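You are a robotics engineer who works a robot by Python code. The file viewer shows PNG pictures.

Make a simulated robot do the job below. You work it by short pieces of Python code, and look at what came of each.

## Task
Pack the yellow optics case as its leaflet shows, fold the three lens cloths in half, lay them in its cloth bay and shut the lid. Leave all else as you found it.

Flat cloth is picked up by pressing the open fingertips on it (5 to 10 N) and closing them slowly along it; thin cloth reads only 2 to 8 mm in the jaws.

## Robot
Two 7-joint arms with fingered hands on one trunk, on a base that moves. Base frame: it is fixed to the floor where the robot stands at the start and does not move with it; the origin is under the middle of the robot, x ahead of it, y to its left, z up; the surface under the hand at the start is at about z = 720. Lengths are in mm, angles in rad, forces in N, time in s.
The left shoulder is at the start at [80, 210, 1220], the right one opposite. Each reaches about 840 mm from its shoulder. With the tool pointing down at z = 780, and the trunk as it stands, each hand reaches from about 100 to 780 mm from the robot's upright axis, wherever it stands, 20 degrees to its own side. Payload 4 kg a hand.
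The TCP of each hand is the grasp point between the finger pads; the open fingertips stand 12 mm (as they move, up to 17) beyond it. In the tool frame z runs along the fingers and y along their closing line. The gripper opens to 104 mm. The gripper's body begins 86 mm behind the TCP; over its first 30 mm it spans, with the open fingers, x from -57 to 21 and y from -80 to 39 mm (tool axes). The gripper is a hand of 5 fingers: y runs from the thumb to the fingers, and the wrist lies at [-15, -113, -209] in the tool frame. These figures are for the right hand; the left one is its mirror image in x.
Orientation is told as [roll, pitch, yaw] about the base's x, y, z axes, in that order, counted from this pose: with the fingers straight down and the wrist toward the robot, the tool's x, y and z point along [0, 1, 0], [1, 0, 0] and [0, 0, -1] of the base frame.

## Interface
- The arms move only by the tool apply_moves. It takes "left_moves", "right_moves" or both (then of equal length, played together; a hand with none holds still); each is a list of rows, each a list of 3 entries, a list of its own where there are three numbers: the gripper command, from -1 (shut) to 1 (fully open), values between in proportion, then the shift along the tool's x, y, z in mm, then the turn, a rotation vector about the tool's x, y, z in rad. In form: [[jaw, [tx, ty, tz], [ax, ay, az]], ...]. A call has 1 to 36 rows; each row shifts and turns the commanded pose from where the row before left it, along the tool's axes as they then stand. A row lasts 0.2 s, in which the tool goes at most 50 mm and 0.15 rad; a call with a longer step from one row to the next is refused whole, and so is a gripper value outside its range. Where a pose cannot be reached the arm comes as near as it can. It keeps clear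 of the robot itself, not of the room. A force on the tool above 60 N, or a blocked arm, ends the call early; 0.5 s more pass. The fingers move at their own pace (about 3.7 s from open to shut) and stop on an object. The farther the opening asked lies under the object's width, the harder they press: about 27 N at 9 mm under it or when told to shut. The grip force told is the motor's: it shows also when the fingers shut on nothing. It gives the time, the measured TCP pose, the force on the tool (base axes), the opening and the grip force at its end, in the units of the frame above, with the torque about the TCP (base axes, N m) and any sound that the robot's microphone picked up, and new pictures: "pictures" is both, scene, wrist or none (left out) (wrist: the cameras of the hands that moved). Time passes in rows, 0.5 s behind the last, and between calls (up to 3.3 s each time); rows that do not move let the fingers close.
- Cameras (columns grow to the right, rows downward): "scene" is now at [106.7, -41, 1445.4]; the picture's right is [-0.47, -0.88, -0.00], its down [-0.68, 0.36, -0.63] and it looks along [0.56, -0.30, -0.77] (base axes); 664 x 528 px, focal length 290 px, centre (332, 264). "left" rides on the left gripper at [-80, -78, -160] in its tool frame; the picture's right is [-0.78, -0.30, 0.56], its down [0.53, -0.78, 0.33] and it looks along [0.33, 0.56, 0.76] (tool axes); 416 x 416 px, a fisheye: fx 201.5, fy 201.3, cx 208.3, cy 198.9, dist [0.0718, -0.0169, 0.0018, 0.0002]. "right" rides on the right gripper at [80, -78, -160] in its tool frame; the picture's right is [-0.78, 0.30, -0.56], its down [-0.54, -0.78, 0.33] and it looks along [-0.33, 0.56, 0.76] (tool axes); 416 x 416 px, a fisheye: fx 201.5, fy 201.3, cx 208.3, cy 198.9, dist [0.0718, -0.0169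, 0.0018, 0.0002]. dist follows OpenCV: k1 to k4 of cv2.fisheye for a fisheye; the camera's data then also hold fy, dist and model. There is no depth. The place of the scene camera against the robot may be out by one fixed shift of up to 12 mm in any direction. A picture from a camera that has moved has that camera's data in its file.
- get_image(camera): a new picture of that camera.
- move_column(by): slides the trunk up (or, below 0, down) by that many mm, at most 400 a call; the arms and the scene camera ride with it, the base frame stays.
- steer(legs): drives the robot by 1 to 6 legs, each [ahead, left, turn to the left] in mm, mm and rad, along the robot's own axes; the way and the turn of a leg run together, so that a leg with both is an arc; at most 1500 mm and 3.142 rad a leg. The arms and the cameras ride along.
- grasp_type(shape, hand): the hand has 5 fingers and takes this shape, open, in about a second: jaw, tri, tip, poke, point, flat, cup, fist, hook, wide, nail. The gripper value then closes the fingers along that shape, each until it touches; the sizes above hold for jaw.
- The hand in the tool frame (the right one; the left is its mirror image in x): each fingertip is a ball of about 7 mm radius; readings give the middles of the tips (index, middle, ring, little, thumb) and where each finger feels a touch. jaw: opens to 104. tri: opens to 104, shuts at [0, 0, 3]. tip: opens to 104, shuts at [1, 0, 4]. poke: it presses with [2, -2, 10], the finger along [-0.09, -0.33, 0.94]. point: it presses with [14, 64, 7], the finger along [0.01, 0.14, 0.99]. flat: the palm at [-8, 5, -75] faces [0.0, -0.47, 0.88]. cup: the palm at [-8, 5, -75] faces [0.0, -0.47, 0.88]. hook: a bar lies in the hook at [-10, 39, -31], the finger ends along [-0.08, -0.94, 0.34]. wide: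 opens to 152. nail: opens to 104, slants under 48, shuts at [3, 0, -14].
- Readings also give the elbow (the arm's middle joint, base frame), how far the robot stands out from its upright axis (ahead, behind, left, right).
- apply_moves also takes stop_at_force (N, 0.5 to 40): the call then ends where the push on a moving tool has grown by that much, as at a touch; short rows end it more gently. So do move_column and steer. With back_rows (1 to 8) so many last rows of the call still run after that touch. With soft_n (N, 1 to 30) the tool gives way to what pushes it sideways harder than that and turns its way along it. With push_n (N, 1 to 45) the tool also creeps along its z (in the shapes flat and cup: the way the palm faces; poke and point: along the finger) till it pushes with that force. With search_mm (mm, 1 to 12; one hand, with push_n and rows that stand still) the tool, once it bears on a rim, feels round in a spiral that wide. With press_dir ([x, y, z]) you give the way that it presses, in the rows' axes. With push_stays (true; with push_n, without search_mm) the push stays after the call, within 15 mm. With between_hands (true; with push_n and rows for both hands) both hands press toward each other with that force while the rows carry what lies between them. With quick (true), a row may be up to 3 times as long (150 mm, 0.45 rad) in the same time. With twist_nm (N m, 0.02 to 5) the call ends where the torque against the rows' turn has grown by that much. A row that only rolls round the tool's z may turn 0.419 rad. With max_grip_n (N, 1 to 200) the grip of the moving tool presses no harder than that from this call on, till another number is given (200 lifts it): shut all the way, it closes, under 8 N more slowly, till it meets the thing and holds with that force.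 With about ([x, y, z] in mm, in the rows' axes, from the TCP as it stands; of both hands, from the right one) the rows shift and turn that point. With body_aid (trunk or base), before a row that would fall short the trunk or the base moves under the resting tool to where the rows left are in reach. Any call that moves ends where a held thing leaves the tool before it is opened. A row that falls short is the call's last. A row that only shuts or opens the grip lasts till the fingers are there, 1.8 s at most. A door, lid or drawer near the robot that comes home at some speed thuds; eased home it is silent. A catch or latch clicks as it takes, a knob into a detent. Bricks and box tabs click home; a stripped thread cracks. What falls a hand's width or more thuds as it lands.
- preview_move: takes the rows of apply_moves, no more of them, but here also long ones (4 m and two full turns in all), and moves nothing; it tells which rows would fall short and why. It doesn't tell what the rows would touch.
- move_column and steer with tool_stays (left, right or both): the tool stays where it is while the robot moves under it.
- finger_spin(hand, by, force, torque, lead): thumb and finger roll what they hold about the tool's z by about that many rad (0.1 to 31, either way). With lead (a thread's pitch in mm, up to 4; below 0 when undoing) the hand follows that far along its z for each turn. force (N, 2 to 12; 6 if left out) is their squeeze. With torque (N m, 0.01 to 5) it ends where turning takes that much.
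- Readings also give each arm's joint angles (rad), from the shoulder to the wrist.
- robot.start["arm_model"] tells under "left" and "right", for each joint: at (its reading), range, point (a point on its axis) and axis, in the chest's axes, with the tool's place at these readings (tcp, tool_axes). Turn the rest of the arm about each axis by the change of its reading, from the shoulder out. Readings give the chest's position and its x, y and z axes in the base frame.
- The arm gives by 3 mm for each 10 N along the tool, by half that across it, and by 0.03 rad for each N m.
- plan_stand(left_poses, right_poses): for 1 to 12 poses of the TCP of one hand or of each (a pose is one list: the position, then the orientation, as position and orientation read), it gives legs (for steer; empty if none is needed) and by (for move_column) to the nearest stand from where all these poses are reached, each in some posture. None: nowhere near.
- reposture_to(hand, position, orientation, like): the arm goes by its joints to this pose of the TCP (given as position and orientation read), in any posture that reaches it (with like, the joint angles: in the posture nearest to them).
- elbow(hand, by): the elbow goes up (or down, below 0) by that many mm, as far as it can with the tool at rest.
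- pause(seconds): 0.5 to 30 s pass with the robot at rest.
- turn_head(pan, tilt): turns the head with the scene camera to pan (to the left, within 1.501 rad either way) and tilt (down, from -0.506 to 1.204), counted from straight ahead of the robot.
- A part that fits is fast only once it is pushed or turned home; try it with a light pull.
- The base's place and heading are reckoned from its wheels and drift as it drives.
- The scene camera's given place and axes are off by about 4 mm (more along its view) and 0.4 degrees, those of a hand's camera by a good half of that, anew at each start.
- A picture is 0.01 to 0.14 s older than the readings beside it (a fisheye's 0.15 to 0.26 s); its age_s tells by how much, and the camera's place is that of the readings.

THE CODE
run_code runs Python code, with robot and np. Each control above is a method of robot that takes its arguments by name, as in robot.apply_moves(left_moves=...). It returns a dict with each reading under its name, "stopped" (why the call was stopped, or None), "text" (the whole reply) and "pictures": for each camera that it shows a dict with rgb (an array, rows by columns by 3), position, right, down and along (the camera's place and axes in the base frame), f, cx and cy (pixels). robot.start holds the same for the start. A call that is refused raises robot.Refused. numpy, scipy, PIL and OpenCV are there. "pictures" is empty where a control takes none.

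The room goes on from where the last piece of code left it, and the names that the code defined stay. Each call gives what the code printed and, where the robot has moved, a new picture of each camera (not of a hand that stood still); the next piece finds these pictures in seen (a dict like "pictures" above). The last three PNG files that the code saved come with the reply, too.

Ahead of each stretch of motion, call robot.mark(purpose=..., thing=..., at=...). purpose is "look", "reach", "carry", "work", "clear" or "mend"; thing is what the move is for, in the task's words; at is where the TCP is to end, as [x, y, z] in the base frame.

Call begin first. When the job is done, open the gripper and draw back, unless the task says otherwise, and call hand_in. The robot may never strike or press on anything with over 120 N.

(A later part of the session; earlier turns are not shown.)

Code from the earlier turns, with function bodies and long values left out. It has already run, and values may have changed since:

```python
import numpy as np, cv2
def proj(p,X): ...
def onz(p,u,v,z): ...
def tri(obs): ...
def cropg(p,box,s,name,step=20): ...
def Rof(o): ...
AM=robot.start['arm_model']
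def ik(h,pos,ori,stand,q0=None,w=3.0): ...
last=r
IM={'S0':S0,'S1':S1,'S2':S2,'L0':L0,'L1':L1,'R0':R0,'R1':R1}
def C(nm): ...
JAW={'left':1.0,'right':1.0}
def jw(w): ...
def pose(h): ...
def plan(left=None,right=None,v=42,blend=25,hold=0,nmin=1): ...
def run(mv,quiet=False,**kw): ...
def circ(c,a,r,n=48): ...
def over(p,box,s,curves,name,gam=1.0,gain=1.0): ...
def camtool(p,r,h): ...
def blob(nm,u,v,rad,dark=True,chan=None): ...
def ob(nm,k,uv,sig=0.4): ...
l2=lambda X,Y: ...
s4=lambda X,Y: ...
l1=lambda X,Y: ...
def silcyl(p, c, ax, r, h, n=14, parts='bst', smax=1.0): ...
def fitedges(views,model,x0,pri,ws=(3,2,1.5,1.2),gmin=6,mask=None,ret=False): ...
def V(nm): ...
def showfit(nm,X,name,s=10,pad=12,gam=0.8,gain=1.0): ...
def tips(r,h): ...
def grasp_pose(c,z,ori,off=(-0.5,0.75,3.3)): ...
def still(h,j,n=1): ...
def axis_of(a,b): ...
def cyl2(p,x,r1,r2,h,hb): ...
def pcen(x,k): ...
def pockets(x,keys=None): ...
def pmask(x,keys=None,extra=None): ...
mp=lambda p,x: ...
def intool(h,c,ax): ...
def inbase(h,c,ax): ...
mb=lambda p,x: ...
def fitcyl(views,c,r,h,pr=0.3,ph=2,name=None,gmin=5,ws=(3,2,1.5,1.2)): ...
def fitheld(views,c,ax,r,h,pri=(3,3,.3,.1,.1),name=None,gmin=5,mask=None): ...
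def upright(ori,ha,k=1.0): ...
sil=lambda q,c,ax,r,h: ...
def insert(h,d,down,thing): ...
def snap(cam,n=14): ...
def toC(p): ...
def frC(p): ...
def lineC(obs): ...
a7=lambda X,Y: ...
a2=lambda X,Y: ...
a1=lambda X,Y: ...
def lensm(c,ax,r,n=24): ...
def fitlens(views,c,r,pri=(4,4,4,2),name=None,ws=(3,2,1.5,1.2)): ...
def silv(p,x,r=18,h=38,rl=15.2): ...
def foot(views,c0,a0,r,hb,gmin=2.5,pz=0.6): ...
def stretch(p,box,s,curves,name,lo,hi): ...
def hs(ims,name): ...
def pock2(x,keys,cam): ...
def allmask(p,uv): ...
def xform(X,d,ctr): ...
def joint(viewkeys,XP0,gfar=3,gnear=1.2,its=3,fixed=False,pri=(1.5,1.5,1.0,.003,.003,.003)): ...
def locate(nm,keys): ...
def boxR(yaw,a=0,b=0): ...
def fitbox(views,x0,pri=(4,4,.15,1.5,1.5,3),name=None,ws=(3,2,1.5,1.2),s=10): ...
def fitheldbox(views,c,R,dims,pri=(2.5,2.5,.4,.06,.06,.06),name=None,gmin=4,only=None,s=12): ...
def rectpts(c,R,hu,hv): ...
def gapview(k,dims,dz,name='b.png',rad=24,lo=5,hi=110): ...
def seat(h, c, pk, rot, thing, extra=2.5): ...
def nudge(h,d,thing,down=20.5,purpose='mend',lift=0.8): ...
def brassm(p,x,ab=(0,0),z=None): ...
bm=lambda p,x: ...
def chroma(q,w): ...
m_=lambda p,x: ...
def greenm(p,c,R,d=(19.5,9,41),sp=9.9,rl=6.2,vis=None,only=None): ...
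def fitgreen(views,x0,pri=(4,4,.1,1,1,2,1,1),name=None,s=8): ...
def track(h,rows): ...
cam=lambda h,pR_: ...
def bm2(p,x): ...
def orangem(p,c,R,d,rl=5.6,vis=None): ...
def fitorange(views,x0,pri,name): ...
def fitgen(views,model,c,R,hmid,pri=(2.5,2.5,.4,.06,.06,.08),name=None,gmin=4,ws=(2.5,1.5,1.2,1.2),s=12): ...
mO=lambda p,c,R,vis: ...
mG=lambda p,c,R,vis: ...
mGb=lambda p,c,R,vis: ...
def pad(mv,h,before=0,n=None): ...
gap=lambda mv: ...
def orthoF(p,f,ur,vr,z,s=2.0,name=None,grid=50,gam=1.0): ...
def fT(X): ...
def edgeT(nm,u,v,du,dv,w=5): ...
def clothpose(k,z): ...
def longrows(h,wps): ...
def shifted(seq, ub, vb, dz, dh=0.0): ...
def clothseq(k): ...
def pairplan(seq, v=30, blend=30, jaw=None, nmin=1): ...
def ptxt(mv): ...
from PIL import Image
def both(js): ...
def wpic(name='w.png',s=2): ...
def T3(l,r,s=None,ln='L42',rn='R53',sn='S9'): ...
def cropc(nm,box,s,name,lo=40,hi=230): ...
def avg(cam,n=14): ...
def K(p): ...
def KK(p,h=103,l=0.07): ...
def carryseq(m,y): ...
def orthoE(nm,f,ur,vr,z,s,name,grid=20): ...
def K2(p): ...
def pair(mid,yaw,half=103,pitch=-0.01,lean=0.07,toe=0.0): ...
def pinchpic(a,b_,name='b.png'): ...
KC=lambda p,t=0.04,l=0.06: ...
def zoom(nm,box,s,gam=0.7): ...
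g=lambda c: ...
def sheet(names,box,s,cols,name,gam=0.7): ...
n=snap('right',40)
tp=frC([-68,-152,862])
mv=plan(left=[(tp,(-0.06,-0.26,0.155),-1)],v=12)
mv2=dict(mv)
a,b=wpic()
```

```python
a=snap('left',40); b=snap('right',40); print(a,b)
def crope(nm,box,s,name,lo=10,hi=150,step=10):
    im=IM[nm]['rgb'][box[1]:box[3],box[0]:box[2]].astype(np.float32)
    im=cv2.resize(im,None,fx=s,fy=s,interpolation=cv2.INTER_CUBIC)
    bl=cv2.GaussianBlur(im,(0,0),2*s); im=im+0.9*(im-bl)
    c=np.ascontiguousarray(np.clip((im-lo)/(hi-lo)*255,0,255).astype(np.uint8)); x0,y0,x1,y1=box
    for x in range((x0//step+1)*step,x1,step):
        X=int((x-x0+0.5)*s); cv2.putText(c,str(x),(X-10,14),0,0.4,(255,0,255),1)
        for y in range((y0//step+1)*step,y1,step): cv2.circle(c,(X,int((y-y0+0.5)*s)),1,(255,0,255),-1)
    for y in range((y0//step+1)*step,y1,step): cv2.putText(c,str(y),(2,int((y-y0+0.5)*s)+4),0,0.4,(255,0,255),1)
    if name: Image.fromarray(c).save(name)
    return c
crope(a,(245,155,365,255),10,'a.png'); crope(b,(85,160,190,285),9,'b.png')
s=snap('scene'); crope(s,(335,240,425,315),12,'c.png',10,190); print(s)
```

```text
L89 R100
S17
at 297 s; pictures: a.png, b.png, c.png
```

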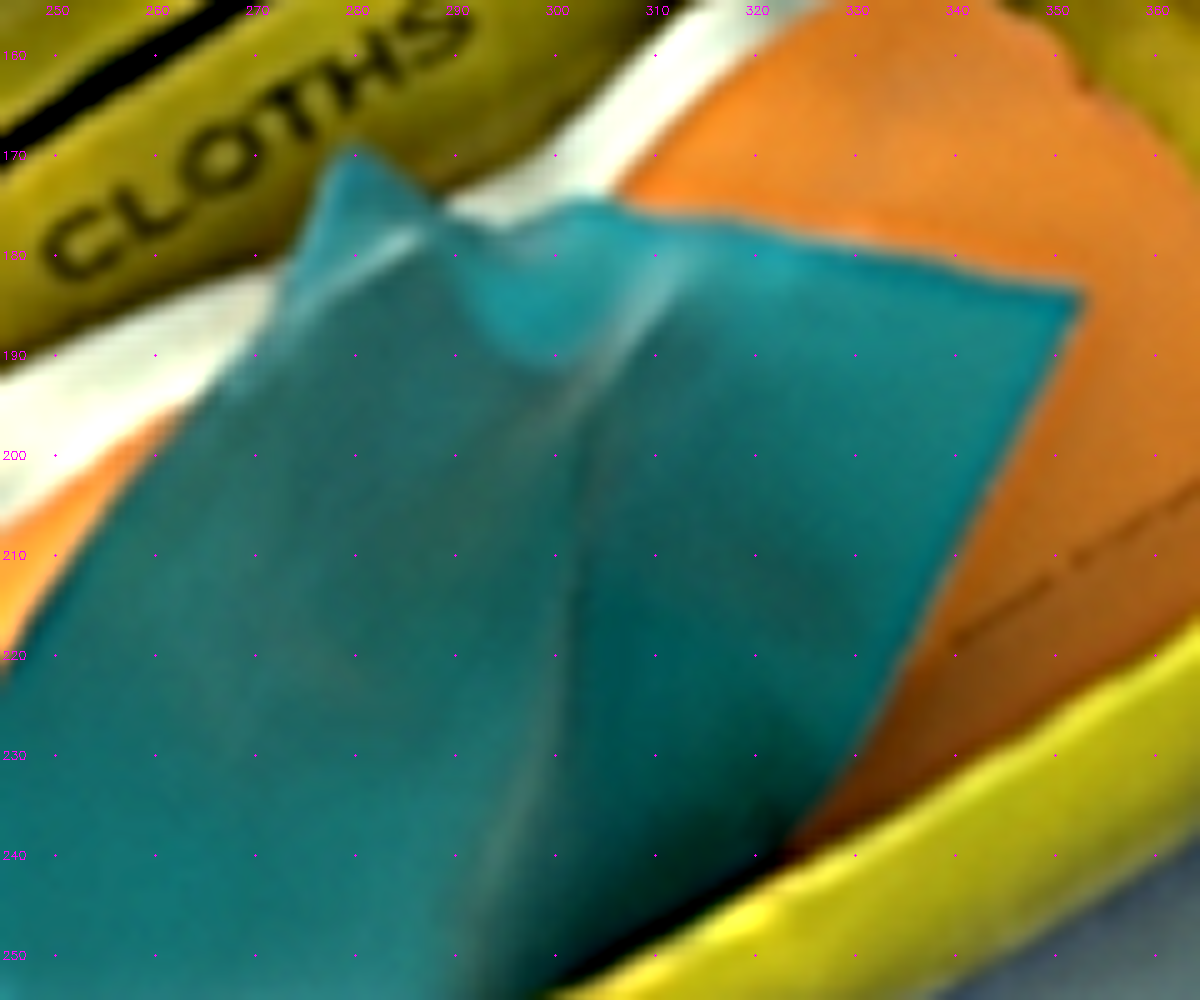

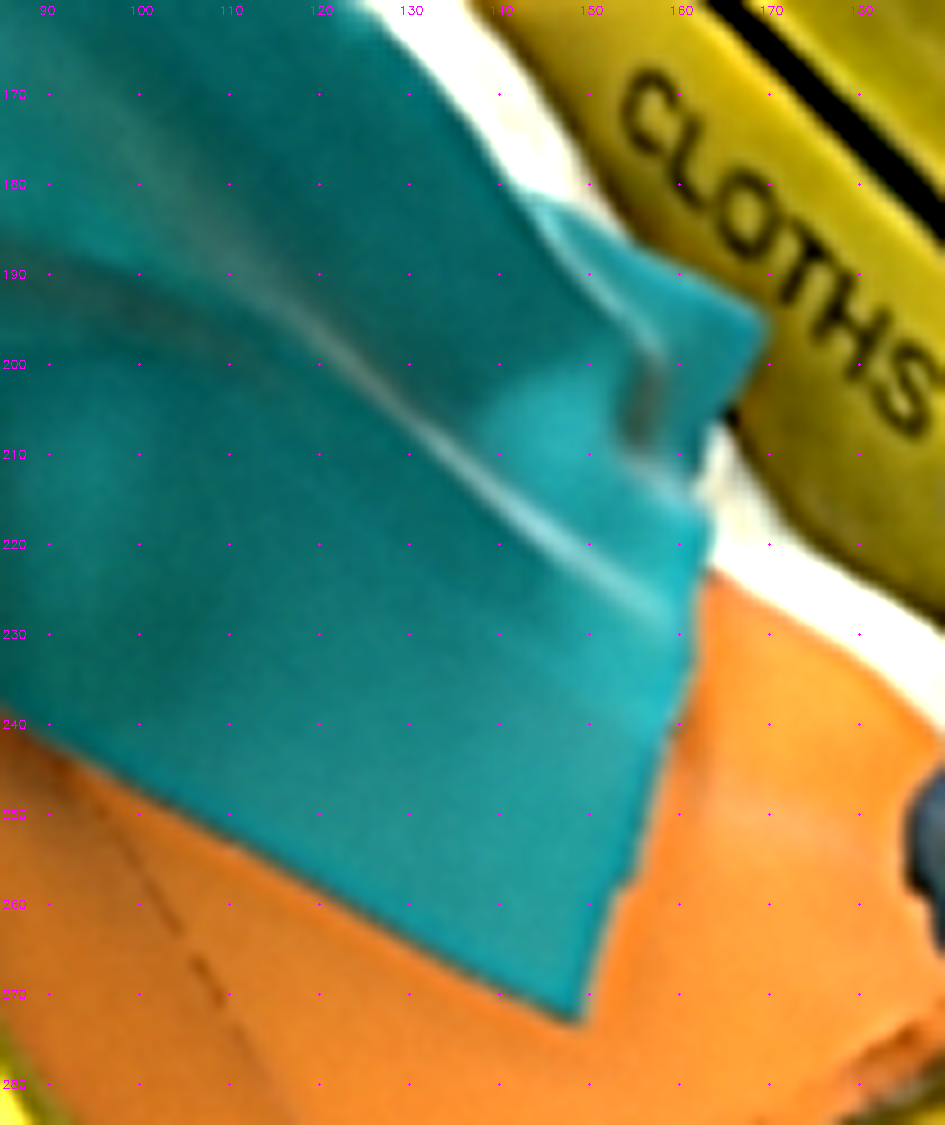

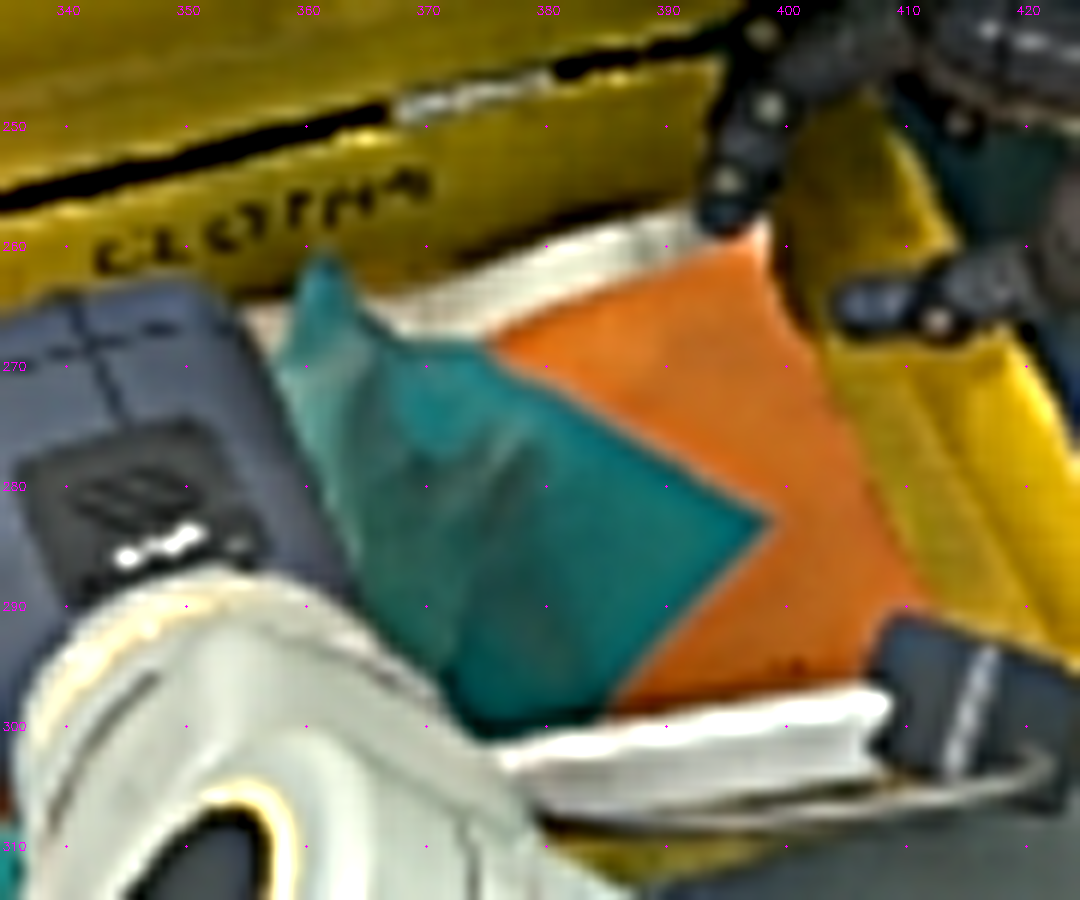

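```python
L,R,S=V('L89'),V('R100'),V('S17')
print('cams',toC(L['position']).round(),toC(R['position']).round())
P={}
pl=pose('left')[0]
for nm,l,r_ in [('bulge',(287,177),(158,199)),('F',(280,168.5),(170,195)),('foldend',(303,174),(163.5,217)),('edgevalley',(295,177),(162,213)),('ridge2',(314,177),(161,231)),('N',(353,183.5),(149,273.5)),('cross',(272,186),(143,181))]:
    X,e=tri([(L,*l),(R,*r_)]); P[nm]=X; print(nm,toC(X).round(),e,proj(S,X).round(1),np.linalg.norm(X-pl).round())
print('step',toC(onz(R,154,258,735)).round())
# curve matching by epipolar intersection
def curve3(pa,ca,pb,cb,n=9):
    def dens(c,m):
        c=np.array(c,float); s=np.r_[0,np.cumsum(np.linalg.norm(np.diff(c,axis=0),axis=1))]; t=np.linspace(0,s[-1],m); return np.c_[np.interp(t,s,c[:,0]),np.interp(t,s,c[:,1])]
    out=[]
    for p in dens(ca,n):
        best=None
        for q in dens(cb,150):
            X,e=tri([(pa,*p),(pb,*q)]); ee=np.linalg.norm(proj(pa,X)-p)
            if best is None or ee<best[0]: best=(ee,X,q)
        out.append(best); print(p.round(1),best[2].round(1),toC(best[1]).round(),round(best[0],2),np.linalg.norm(best[1]-pl).round())
    return out
print('Fsil'); curve3(L,[(279,169),(275,178),(272,185)],R,[(170,195),(160,189.5),(150,184),(143,181)],5)
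print('crest'); curve3(L,[(286,178),(280,182),(273,187),(266,194),(255,205),(245,221)],R,[(158,199),(152,193),(146,186),(141,180),(133,169),(124,160),(110,143)],9)
```

```text
cams [-184. -221. 1000.] [-124. -392.  921.]
bulge [  56. -253.  750.] [array([-0.2, -0.4]), array([-0.4,  0.3])] [364.6 266.8] 195.0
F [  81. -252.  751.] [array([-0.1, -0.1]), array([-0.2,  0.1])] [361.5 260.1] 210.0
foldend [  50. -279.  742.] [array([-0.2, -0.3]), array([-0.3,  0.3])] [373.4 268. ] 211.0
edgevalley [  61. -266.  733.] [array([-0.1, -0.2]), array([-0.2,  0.2])] [367.8 267.6] 215.0
ridge2 [  40. -292.  732.] [array([-0.1, -0.2]), array([-0.2,  0.1])] [378.5 271.6] 219.0
N [ -11. -334.  729.] [array([-0., -0.]), array([-0.,  0.])] [398.3 282.6] 233.0
cross [  46. -223.  760.] [array([-0.1, -0.2]), array([-0.2,  0.2])] [356.4 269.9] 169.0
step [   3. -323.  735.]
Fsil
[279. 169.] [169.3 194.6] [  81. -250.  750.] 0.01 210.0
[277.2 173. ] [162.5 190.9] [  72. -243.  754.] 0.01 198.0
[275.5 177. ] [156.  187.3] [  63. -236.  757.] 0.01 188.0
[273.7 181. ] [149.6 183.8] [  54. -230.  759.] 0.02 177.0
[272. 185.] [143.9 181.4] [  48. -224.  760.] 0.02 170.0
crest
[286. 178.] [150.1 190.8] [  40. -248.  765.] 0.01 174.0
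[279.8 182.2] [142.7 182.1] [  34. -236.  771.] 0.01 160.0
[273.6 186.5] [130.2 166.2] [  15. -224.  789.] 0.0 132.0
[268.2 191.8] [118.5 153.3] [   0. -215.  802.] 0.01 110.0
[262.9 197.1] [110. 143.] [ -10. -206.  810.] 0.49 94.0
[257.6 202.4] [110. 143.] [  -5. -196.  804.] 1.58 96.0
[253.  208.3] [110. 143.] [  -1. -186.  797.] 3.08 100.0
[249.  214.6] [110. 143.] [   3. -176.  789.] 4.98 104.0
[245. 221.] [110. 143.] [   7. -165.  781.] 6.9 110.0
at 297 s; pictures: none, as the robot has not moved
```

```python
print(last['right_joints'] if 'right_joints' in last else [k for k in last if 'joint' in k])
for k in last:
    if 'right' in k and 'joint' in k: print(k,last[k])
print(np.array(AM['right']['range']).round(2).tolist())
for ori in [(0.25,-0.25,0.75),(0.25,-0.25,0.9),(0.3,-0.2,1.0),(0.15,-0.2,0.9),(0.35,-0.3,0.9)]:
    mv=plan(right=[(frC([38,-240,795]),ori,jw(28)),(frC([44,-232,752]),ori,jw(28))],v=25)
    print(ori,ptxt(mv)[:400])
```

```text
['left_joint angles', 'right_joint angles', "left joints allow a turn about the tool's z of"]
right_joint angles [-1.857, -0.853, 1.606, 0.932, 2.196, -0.965, -1.511]
[[-1.87, 1.87], [-1.15, 2.16], [-2.57, 2.57], [0.03, 2.57], [-2.86, 2.86], [-2.01, 2.01], [-3.0, 3.0]]
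(0.25, -0.25, 0.75) right hand would fall short: row 2, 3, 4, 5, 6, 7, 8, 9 (row 2: joint 1 at its end (1 is at the shoulder); short by 9.0 mm and 0.017 rad; another posture of the arm reaches the last pose; with body_aid the robot looks for a place from which the rows are in reach)
(0.25, -0.25, 0.9) right hand would fall short: row 1, 2, 3, 4, 5, 6, 7, 8, 9 (row 1: joint 1 at its end (1 is at the shoulder); short by 4.0 mm and 0.0 rad; another posture of the arm reaches the last pose; with body_aid the robot looks for a place from which the rows are in reach)
(0.3, -0.2, 1.0) right hand would fall short: row 1, 2, 3, 4, 5, 6, 7, 8, 9 (row 1: joint 1 at its end (1 is at the shoulder); short by 5.0 mm and 0.017 rad; another posture of the arm reaches the last pose; with body_aid the robot looks for a place from which the rows are in reach)
(0.15, -0.2, 0.9) right hand would fall short: row 2, 3, 4, 5, 6, 7, 8, 9 (row 2: joint 1 at its end (1 is at the shoulder); short by 15.0 mm and 0.035 rad; another posture of the arm reaches the last pose; with body_aid the robot looks for a place from which the rows are in reach)
(0.35, -0.3, 0.9) right hand would fall short: row 1, 2, 3, 4, 5, 6, 7, 8, 9 (row 1: joint 1 at its end (1 is at the shoulder); short by 5.0 mm and 0.017 rad; another posture of the arm reaches the last pose; with body_aid the robot looks for a place from which the rows are in reach)
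at 297 s; pictures: scene
```

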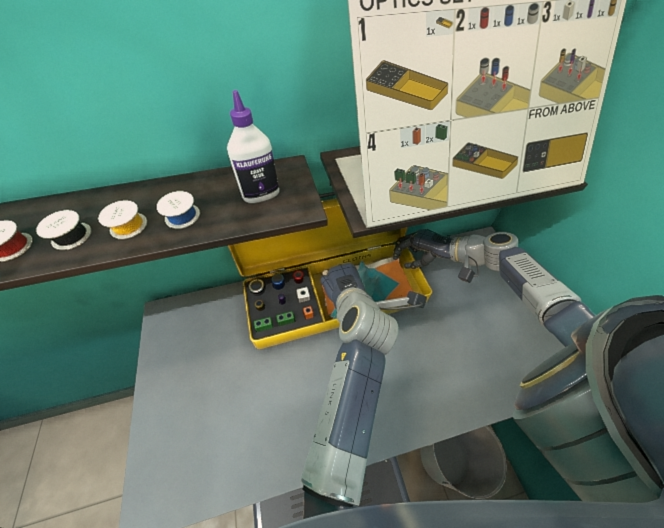

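```python
for yaw in (0.7,0.6,0.5,0.4):
  for pit in (-0.2,-0.3,-0.4):
    for lean in (0.1,0.3):
        ori=(lean,pit,yaw)
        mv=plan(right=[(frC([38,-240,795]),ori,jw(28)),(frC([44,-232,752]),ori,jw(28))],v=25)
        t=ptxt(mv); print(ori,t[:150] if 'every' not in t else 'OK')
```

```text
(0.1, -0.2, 0.7) right hand would fall short: row 5, 6, 7, 8, 9 (row 5: joint 1 at its end (1 is at the shoulder); short by 19.0 mm and 0.052 rad; another posture of t
(0.3, -0.2, 0.7) right hand would fall short: row 2, 3, 4, 5, 6, 7, 8, 9 (row 2: joint 1 at its end (1 is at the shoulder); short by 12.0 mm and 0.017 rad; another pos
(0.1, -0.3, 0.7) right hand would fall short: row 6, 7, 8 (row 6: joint 1 at its end (1 is at the shoulder); short by 12.0 mm and 0.017 rad; another posture of the arm
(0.3, -0.3, 0.7) right hand would fall short: row 2, 3, 4, 5, 6, 7, 8, 9 (row 2: joint 1 at its end (1 is at the shoulder); short by 9.0 mm and 0.017 rad; another post
(0.1, -0.4, 0.7) right hand would fall short: row 8 (row 8: joint 1 at its end (1 is at the shoulder); short by 14.0 mm and 0.0 rad; another posture of the arm reaches
(0.3, -0.4, 0.7) right hand would fall short: row 3, 4, 5, 6, 7, 8, 9 (row 3: joint 1 at its end (1 is at the shoulder); short by 23.0 mm and 0.017 rad; another postur
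(0.1, -0.2, 0.6) right hand would fall short: row 6, 7, 8 (row 6: joint 1 at its end (1 is at the shoulder); short by 19.0 mm and 0.052 rad; another posture of the arm
(0.3, -0.2, 0.6) right hand would fall short: row 3, 4, 5, 6, 7, 8, 9 (row 3: joint 1 at its end (1 is at the shoulder); short by 9.0 mm and 0.017 rad; another posture
(0.1, -0.3, 0.6) right hand would fall short: row 8, 9 (row 8: joint 1 at its end (1 is at the shoulder); short by 15.0 mm and 0.0 rad; another posture of the arm reac
(0.3, -0.3, 0.6) right hand would fall short: row 4, 5, 6, 7, 8, 9 (row 4: joint 1 at its end (1 is at the shoulder); short by 9.0 mm and 0.017 rad; another posture of
(0.1, -0.4, 0.6) OK
(0.3, -0.4, 0.6) right hand would fall short: row 6, 7, 8, 9 (row 6: joint 1 at its end (1 is at the shoulder); short by 14.0 mm and 0.017 rad; another posture of the 
(0.1, -0.2, 0.5) right hand would fall short: row 7, 8, 9 (row 7: joint 1 at its end (1 is at the shoulder); short by 19.0 mm and 0.017 rad; another posture of the arm
(0.3, -0.2, 0.5) right hand would fall short: row 5, 6, 7, 8, 9 (row 5: joint 1 at its end (1 is at the shoulder); short by 17.0 mm and 0.052 rad; another posture of t
(0.1, -0.3, 0.5) OK
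(0.3, -0.3, 0.5) right hand would fall short: row 7, 8 (row 7: joint 1 at its end (1 is at the shoulder); short by 18.0 mm and 0.017 rad; another posture of the arm re
(0.1, -0.4, 0.5) OK
(0.3, -0.4, 0.5) right hand would fall short: row 8 (row 8: joint 1 at its end (1 is at the shoulder); short by 9.0 mm and 0.0 rad; another posture of the arm reaches 
(0.1, -0.2, 0.4) right hand would fall short: row 8, 9 (row 8: joint 1 at its end (1 is at the shoulder); short by 8.0 mm and 0.017 rad; another posture of the arm rea
(0.3, -0.2, 0.4) right hand would fall short: row 7, 8, 9, 10 (row 7: joint 1 at its end (1 is at the shoulder); short by 8.0 mm and 0.017 rad; another posture of the 
(0.1, -0.3, 0.4) OK
(0.3, -0.3, 0.4) right hand would fall short: row 8, 9 (row 8: joint 1 at its end (1 is at the shoulder); short by 6.0 mm and 0.0 rad; another posture of the arm reach
(0.1, -0.4, 0.4) OK
(0.3, -0.4, 0.4) OK
at 297 s; pictures: scene
```

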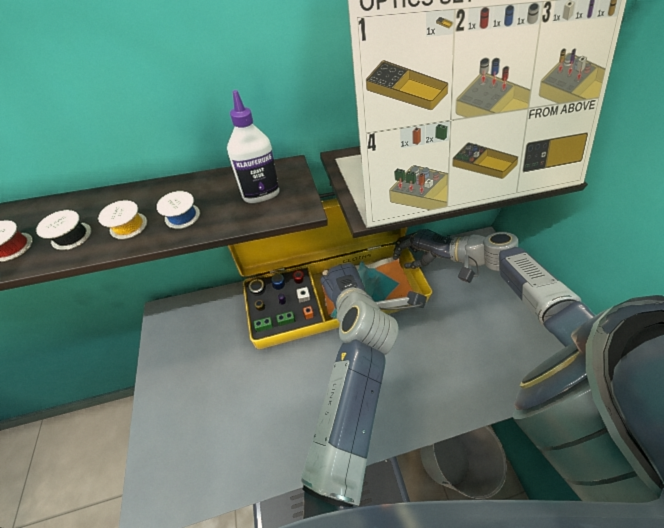

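```python
mv=plan(left=[(frC([-52,-114,870]),(-0.04,-0.26,0.10),-1)],right=[(frC([25,-262,800]),(0.1,-0.36,0.56),jw(30))],v=18)
print(ptxt(mv),gap(mv),len(mv['left_moves']))
tl=track('left',mv['left_moves'])[-1]; tr=track('right',mv['right_moves'])[-1]
print(toC(cam('left',tl)).round(),toC(cam('right',tr)).round(),'wrists',toC(tl[0]+tl[1]@np.array((15,-113,-209))).round(),toC(tr[0]+tr[1]@np.array((-15,-113,-209))).round())
```

```text
every row is in reach 120.04930000947222 7
[-173. -181. 1008.] [-121. -255.  929.] wrists [-213.  -82. 1042.] [-125. -365.  953.]
at 297 s; pictures: scene
```

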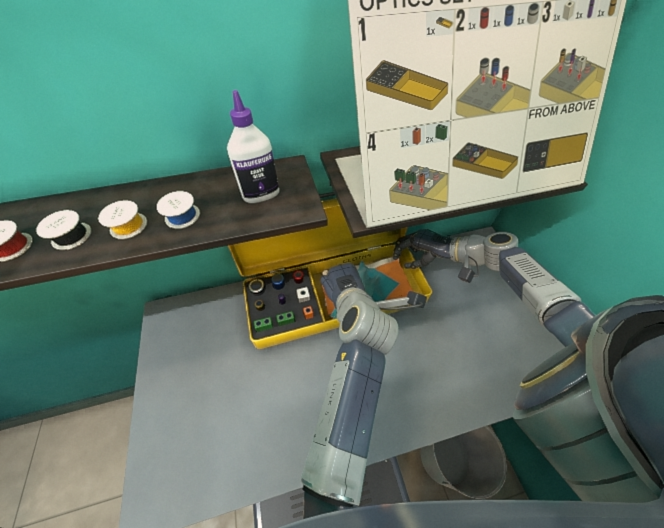

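```python
robot.mark(purpose="mend",thing="teal lens cloth",at=frC([25,-262,800]).round().tolist())
r=run(mv)
a,b=wpic(); print(a,b)
```

```text
t 298.6 stopped: None
  left [ 615.4 -240.2  870.1] [-0.04, -0.257, 0.096] F [-0.1, 0.6, 0.5] w 0.0 gf 11.6 elb [163.0, -154.0, 995.0]
  right [ 715.1 -374.2  800.1] [0.101, -0.361, 0.564] F [0.5, -1.0, 0.1] w 29.4 gf 0.1 elb [328.0, -628.0, 1052.0]
  >> ["left joints allow a turn about the tool's z of: [1.745, -1.745]", "right joints allow a turn about the tool's z of: [0.0, -0.349]"]
L90 R101
at 299 s; pictures: scene, right, left, w.png
```

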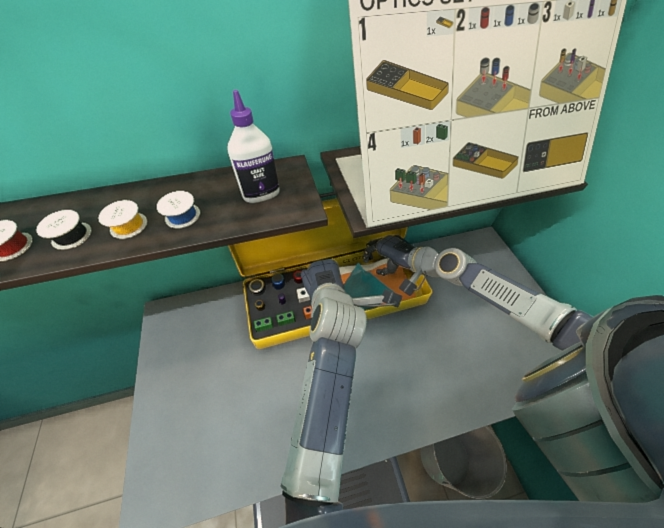

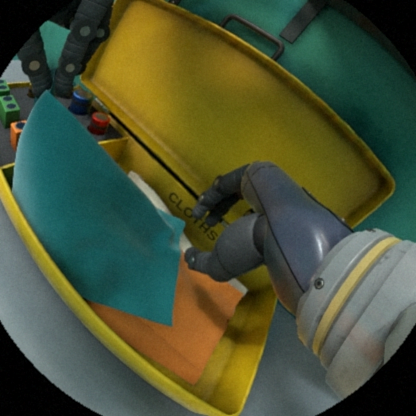

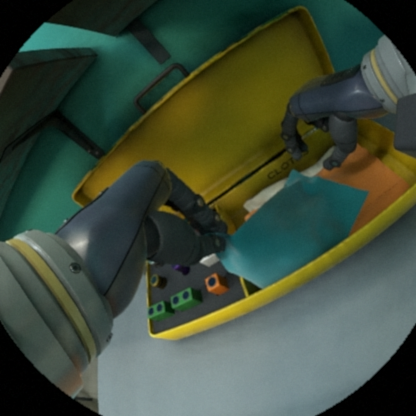

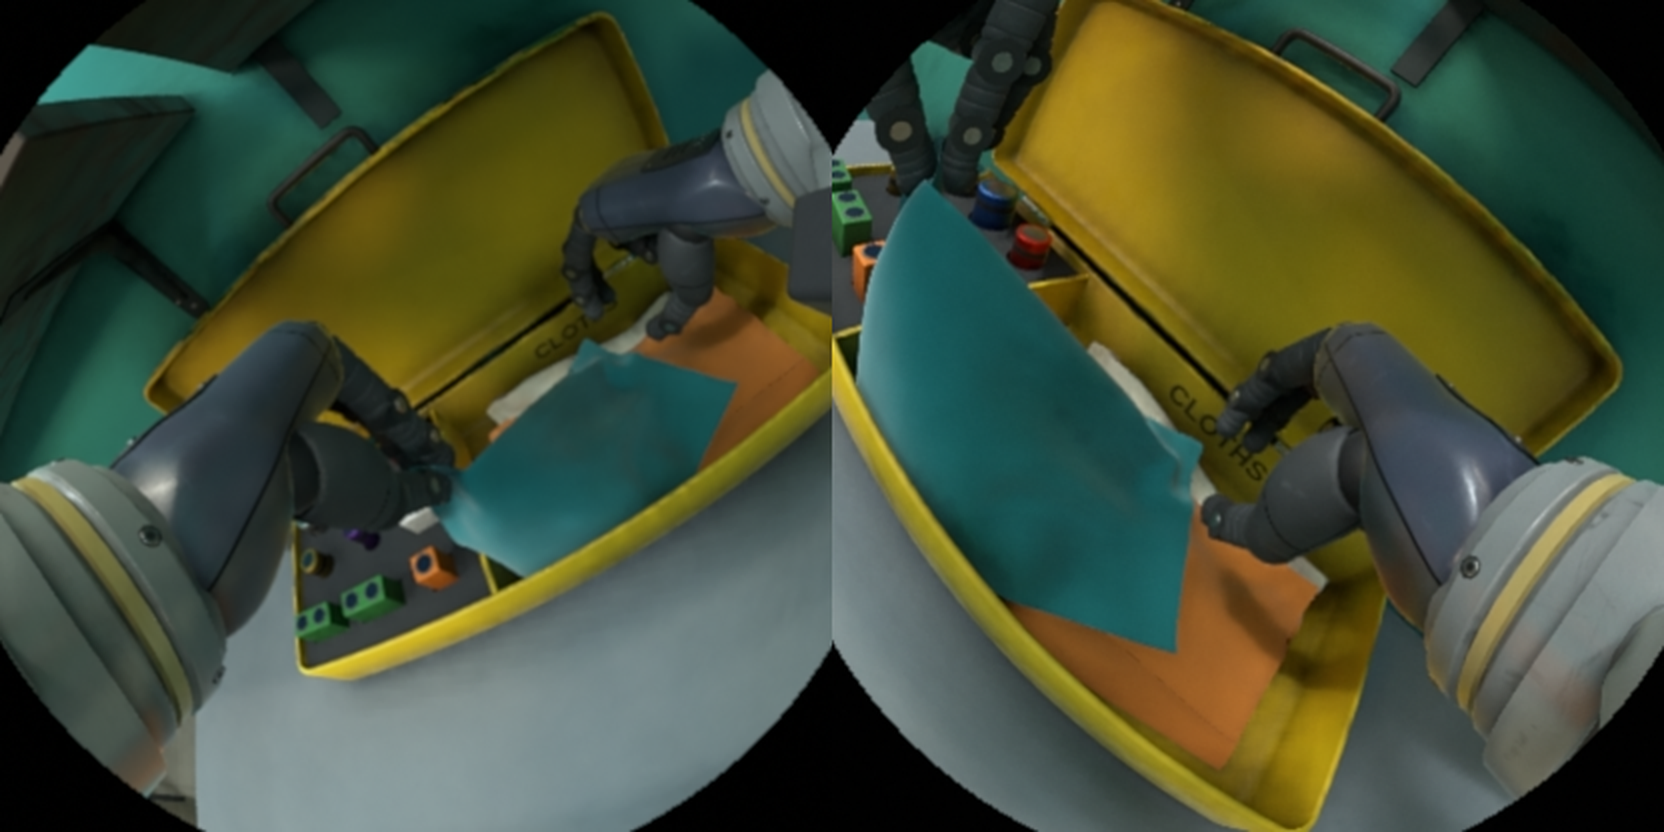

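```python
a=snap('left',40); b=snap('right',40); print(a,b)
crope(a,(265,155,375,245),11,'a.png'); crope(b,(130,185,205,335),8,'b.png')
s=snap('scene'); crope(s,(335,240,425,315),12,'c.png',10,190); print(s)
```

```text
L91 R102
S18
at 299 s; pictures: a.png, b.png, c.png
```

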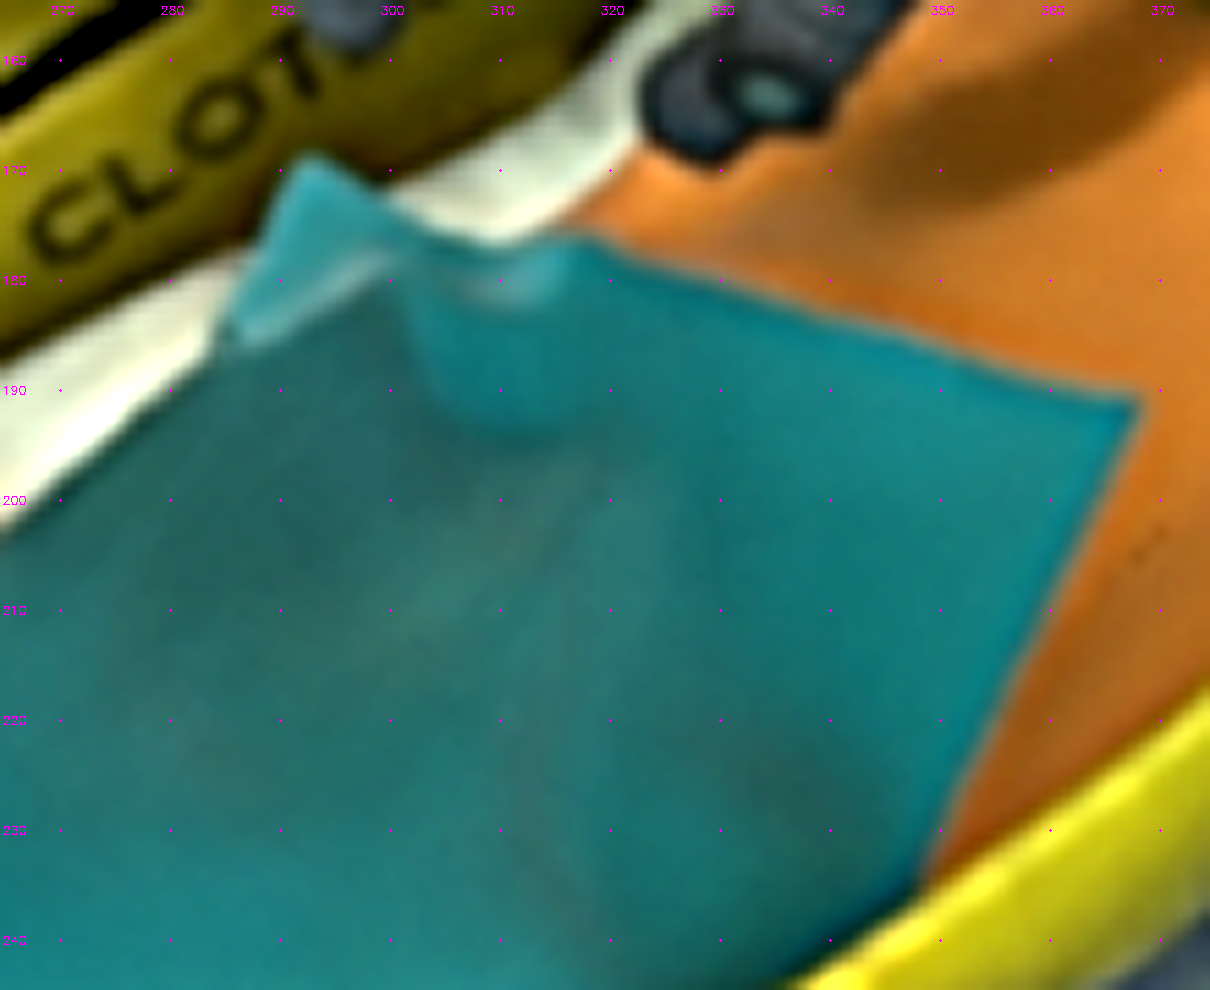

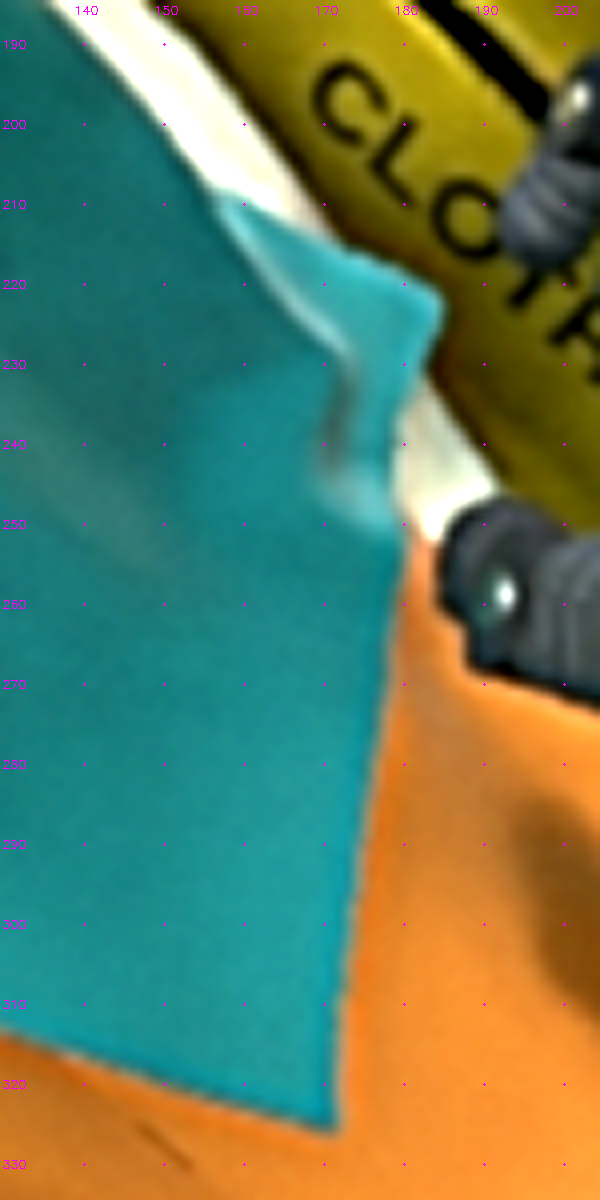

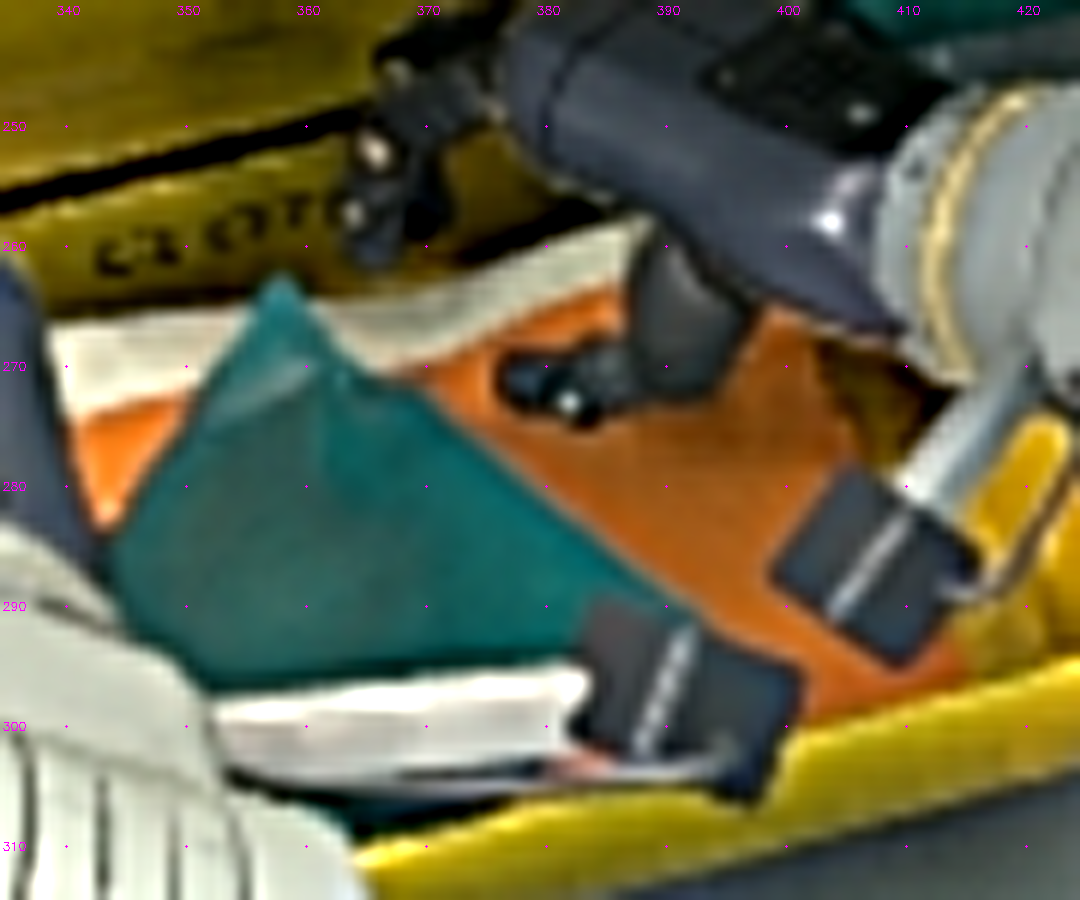

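```python
L,R,S=V('L91'),V('R102'),V('S18')
P={}
pl=pose('left')[0]
for nm,l,r_,s_ in [('bulge',(301,178),(173.5,229),(361,269)),('F',(293,168.5),(185,222.5),(358,262)),('foldend',(317.5,176),(180,251),(369,271.5)),('edgevalley',(309,177),(178.5,243),(364,270)),('N',(368.5,190.5),(171.5,326),None),('cross',(284,185),(156,208.5),(351,273))]:
    X,e=tri([(L,*l),(R,*r_)]); P[nm]=X; print(nm,toC(X).round(),e,proj(S,X).round(1),np.linalg.norm(X-pl).round())
    if s_:
        X,e=tri([(L,*l),(R,*r_),(S,*s_)]); print('    3v',toC(X).round(),e)
print('Fsil'); curve3(L,[(292,169),(288.5,177),(284,185)],R,[(184,221),(172,215),(156,208.5)],5)
print('sil'); curve3(S,[(357,263),(351,273),(343,285)],R,[(184,221),(172,215),(156,208.5),(147,197),(135,185),(115,160),(100,145)],7)
for uv in [(140,175),(160,195),(176,218)]: print('white back edge', toC(onz(R,*uv,742)).round())
```

```text
bulge [  45. -235.  756.] [array([-0.3, -0.8]), array([-0.9,  0.6])] [360.5 269.8] 193.0
    3v [  45. -236.  757.] [array([-0.2, -1.4]), array([-0.2,  0.5]), array([-0.3,  0.6])]
F [  78. -238.  749.] [array([0. , 0.1]), array([ 0.1, -0.1])] [357.3 262.2] 217.0
    3v [  76. -238.  751.] [array([ 0.4, -0.3]), array([ 0.4, -0.2]), array([-0.3,  0.3])]
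foldend [  36. -259.  748.] [array([-0.3, -0.6]), array([-0.7,  0.5])] [369.2 272.2] 209.0
    3v [  38. -260.  746.] [array([-0.6, -0.8]), array([-0.1,  0.6]), array([-0. ,  0.4])]
edgevalley [  53. -251.  737.] [array([-0.2, -0.5]), array([-0.6,  0.4])] [364.  270.2] 218.0
    3v [  54. -251.  737.] [array([-0.3, -0.6]), array([-0.4,  0.4]), array([-0. ,  0.1])]
N [ -28. -308.  725.] [array([0.2, 0.1]), array([ 0.1, -0.3])] [392.3 290.5] 243.0
cross [  42. -205.  766.] [array([0.3, 0.5]), array([ 0.6, -0.5])] [351.  271.2] 168.0
    3v [  39. -205.  767.] [array([0.7, 1.4]), array([-0.9, -0.4]), array([ 0.2, -1.1])]
Fsil
[292. 169.] [184. 221.] [  77. -235.  751.] 0.06 214.0
[290.2 173.1] [177.2 217.6] [  66. -227.  756.] 0.01 200.0
[288.4 177.2] [170.3 214.3] [  57. -219.  761.] 0.0 187.0
[286.2 181.1] [164.4 211.9] [  53. -213.  760.] 0.02 181.0
[284. 185.] [158.7 209.6] [  49. -206.  759.] 0.0 176.0
sil
[357. 263.] [182.6 220.3] [  72. -234.  754.] 0.06 208.0
[354.8 266.7] [171.5 214.8] [  56. -221.  762.] 0.05 187.0
[352.5 270.5] [160.  210.1] [  43. -210.  767.] 0.02 170.0
[350.2 274.1] [143.9 193.9] [  18. -193.  791.] 0.0 132.0
[347.8 277.8] [124.  171.3] [  -6. -177.  817.] 0.01 95.0
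[345.4 281.4] [101.6 146.6] [ -27. -163.  837.] 0.02 65.0
[343. 285.] [100. 145.] [ -28. -157.  832.] 1.69 63.0
white back edge [  89. -140.  742.]
white back edge [  89. -183.  742.]
white back edge [  79. -224.  742.]
at 299 s; pictures: none, as the robot has not moved
```

```python
for ori in [(0.0,-0.22,0.5),(0.0,-0.26,0.55),(0.0,-0.3,0.6),(0.0,-0.3,0.55),(0.05,-0.3,0.5),(-0.05,-0.25,0.55)]:
    mv=plan(right=[(frC([46,-219,786]),ori,jw(26)),(frC([49,-218,750]),ori,jw(26))],v=18,blend=12)
    t=ptxt(mv); print(ori,t[:150] if 'every' not in t else 'OK')
    mv2=dict(mv); mv2['left_moves']=[[-1,[0,0,0],[0,0,0]]]*len(mv['right_moves']); print('  gap',gap(mv2))
    R_=Rof(ori); tp=frC([49,-218,756])
    print('  ',[toC(tp+R_@np.array(pt)).round().tolist() for pt in ((6,20,3),(-11,20,4),(0,-21,2))], toC(cam('right',(tp,R_))).round())
```

```text
(0.0, -0.22, 0.5) right hand would fall short: row 5, 6, 7 (row 5: joint 1 at its end (1 is at the shoulder); short by 12.0 mm and 0.035 rad; another posture of the arm
  gap 112.85418700184597
   [[66.0, -206.0, 757.0], [72.0, -221.0, 756.0], [30.0, -225.0, 749.0]] [ -83. -180.  895.]
(0.0, -0.26, 0.55) right hand would fall short: row 4, 5, 6 (row 4: joint 1 at its end (1 is at the shoulder); short by 5.0 mm and 0.017 rad; another posture of the arm 
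  gap 114.98476474511406
   [[65.0, -205.0, 758.0], [72.0, -220.0, 757.0], [31.0, -226.0, 749.0]] [ -89. -189.  891.]
(0.0, -0.3, 0.6) right hand would fall short: row 5, 6 (row 5: joint 1 at its end (1 is at the shoulder); short by 16.0 mm and 0.0 rad; another posture of the arm reac
  gap 116.95340944310479
   [[64.0, -204.0, 759.0], [72.0, -219.0, 758.0], [31.0, -226.0, 748.0]] [ -95. -198.  886.]
(0.0, -0.3, 0.55) right hand would fall short: row 6 (row 6: joint 1 at its end (1 is at the shoulder); short by 12.0 mm and 0.0 rad; another posture of the arm reaches
  gap 115.84762792089901
   [[65.0, -205.0, 759.0], [72.0, -220.0, 758.0], [31.0, -225.0, 748.0]] [ -94. -191.  886.]
(0.05, -0.3, 0.5) right hand would fall short: row 6 (row 6: joint 1 at its end (1 is at the shoulder); short by 12.0 mm and 0.0 rad; another posture of the arm reaches
  gap 115.48371589939559
   [[66.0, -205.0, 759.0], [72.0, -221.0, 758.0], [31.0, -224.0, 748.0]] [ -91. -192.  889.]
(-0.05, -0.25, 0.55) right hand would fall short: row 5, 6, 7 (row 5: joint 1 at its end (1 is at the shoulder); short by 6.0 mm and 0.017 rad; another posture of the arm 
  gap 113.52096636007212
   [[65.0, -205.0, 758.0], [72.0, -221.0, 758.0], [31.0, -226.0, 749.0]] [ -90. -181.  888.]
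at 299 s; pictures: scene
```

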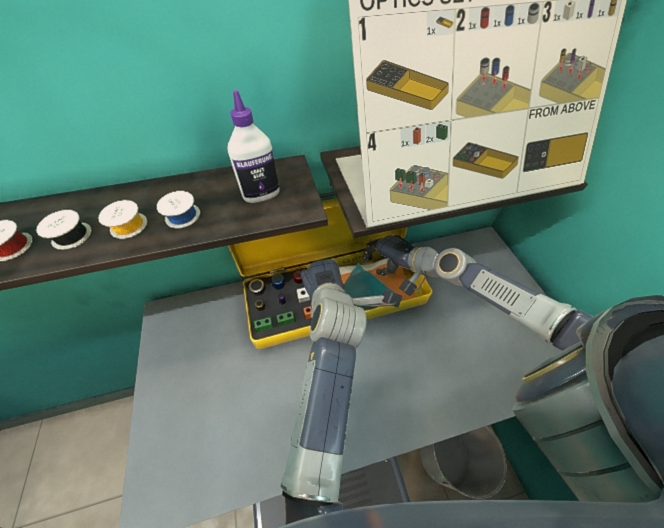

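```python
q=np.array(last['right_joint angles']); print(q, last['left_joint angles'], [ (k,last[k]) for k in last if 'chest' in k])
tp=frC([49,-218,750])
for st in [(168,-196,0.12,1230),(168,-196,0.12,1190),(168,-196,0.12,1270),(208,-191,0.12,1230),(168,-196,0.22,1230)]:
    for ori in [(0.0,-0.25,0.55),(0.0,-0.3,0.45)]:
        q1,e,pts,_=ik('right',tp,ori,st,q)
        print(st,ori,q1.round(2),round(e,1),pts[3].round())
for ori in [(0.0,-0.3,0.45),(0.0,-0.3,0.4),(0.0,-0.35,0.5),(0.0,-0.35,0.55),(-0.1,-0.3,0.55),(0.0,-0.25,0.35),(-0.05,-0.3,0.5)]:
    mv=plan(right=[(frC([46,-219,786]),ori,jw(26)),(frC([49,-218,750]),ori,jw(26))],v=18,blend=12)
    t=ptxt(mv); print(ori,t[:150] if 'every' not in t else 'OK')
```

```text
[-1.77 -0.91  1.22  1.42  1.72 -0.29 -0.8 ] [1.243, -0.679, -1.714, 1.597, -1.051, -0.843, 0.534] [('chest position', [168.3, -196.0, 1230.2]), ('chest axes', [[0.9928, 0.1195, -0.0016], [-0.1195, 0.9928, 0.0015], [0.0017, -0.0013, 1.0]])]
(168, -196, 0.12, 1230) (0.0, -0.25, 0.55) [-1.85 -0.46  1.57  1.35  0.87 -0.49 -0.51] 12.2 [ 304. -524.  961.]
(168, -196, 0.12, 1230) (0.0, -0.3, 0.45) [-1.85 -0.42  1.57  1.35  0.7  -0.44 -0.33] 3.3 [ 300. -514.  956.]
(168, -196, 0.12, 1190) (0.0, -0.25, 0.55) [-1.85 -0.52  1.57  1.47  0.8  -0.58 -0.36] 9.6 [ 310. -539.  930.]
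(168, -196, 0.12, 1190) (0.0, -0.3, 0.45) [-1.85 -0.47  1.57  1.48  0.62 -0.55 -0.19] 0.7 [ 305. -528.  923.]
(168, -196, 0.12, 1270) (0.0, -0.25, 0.55) [-1.85 -0.4   1.57  1.23  0.99 -0.4  -0.7 ] 18.3 [ 298. -511.  994.]
(168, -196, 0.12, 1270) (0.0, -0.3, 0.45) [-1.85 -0.37  1.57  1.23  0.84 -0.32 -0.54] 9.7 [ 294. -501.  990.]
(208, -191, 0.12, 1230) (0.0, -0.25, 0.55) [-1.69 -0.5   1.36  1.45  0.82 -0.5  -0.4 ] 0.0 [ 327. -538.  970.]
(208, -191, 0.12, 1230) (0.0, -0.3, 0.45) [-1.5  -0.33  1.33  1.47  0.69 -0.49 -0.44] 0.0 [ 297. -493.  949.]
(168, -196, 0.22, 1230) (0.0, -0.25, 0.55) [-1.72 -0.58  1.42  1.37  0.89 -0.45 -0.37] 0.0 [ 332. -546.  981.]
(168, -196, 0.22, 1230) (0.0, -0.3, 0.45) [-1.85 -0.9   1.02  1.41  2.84  0.24 -1.81] 4.9 [ 391. -604. 1053.]
(0.0, -0.3, 0.45) right hand would fall short: row 8 (row 8: joint 1 at its end (1 is at the shoulder); short by 3.0 mm and 0.0 rad; another posture of the arm reaches 
(0.0, -0.3, 0.4) OK
(0.0, -0.35, 0.5) OK
(0.0, -0.35, 0.55) OK
(-0.1, -0.3, 0.55) OK
(0.0, -0.25, 0.35) right hand would fall short: row 8, 10 (row 8: joint 1 at its end (1 is at the shoulder); short by 7.0 mm and 0.0 rad; another posture of the arm reac
(-0.05, -0.3, 0.5) OK
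at 299 s; pictures: scene
```

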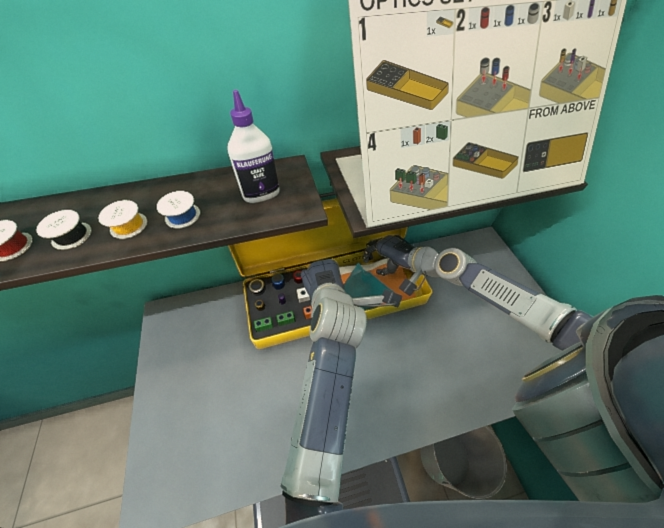

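```python
ori=(0.0,-0.345,0.54)
tp=frC([49,-218,756])
mv=plan(right=[(frC([48,-219,784]),ori,jw(26)),(tp,ori,jw(26))],v=18,blend=10)
print(ptxt(mv))
robot.mark(purpose="mend",thing="teal lens cloth",at=tp.round().tolist())
r=run(mv,stop_at_force=6)
print(toC(pose('right')[0]).round(1))
a,b=wpic(); print(a,b)
```

```text
every row is in reach
t 302.2 stopped: None
  right [ 731.7 -327.   756.3] [0.005, -0.342, 0.534] F [0.4, -0.9, 0.1] w 27.4 gf 0.0 elb [316.0, -548.0, 977.0]
  >> ["right joints allow a turn about the tool's z of: [0.524, 0.0]"]
[  49.1 -217.8  756.3]
L92 R103
at 303 s; pictures: scene, right, w.png
```

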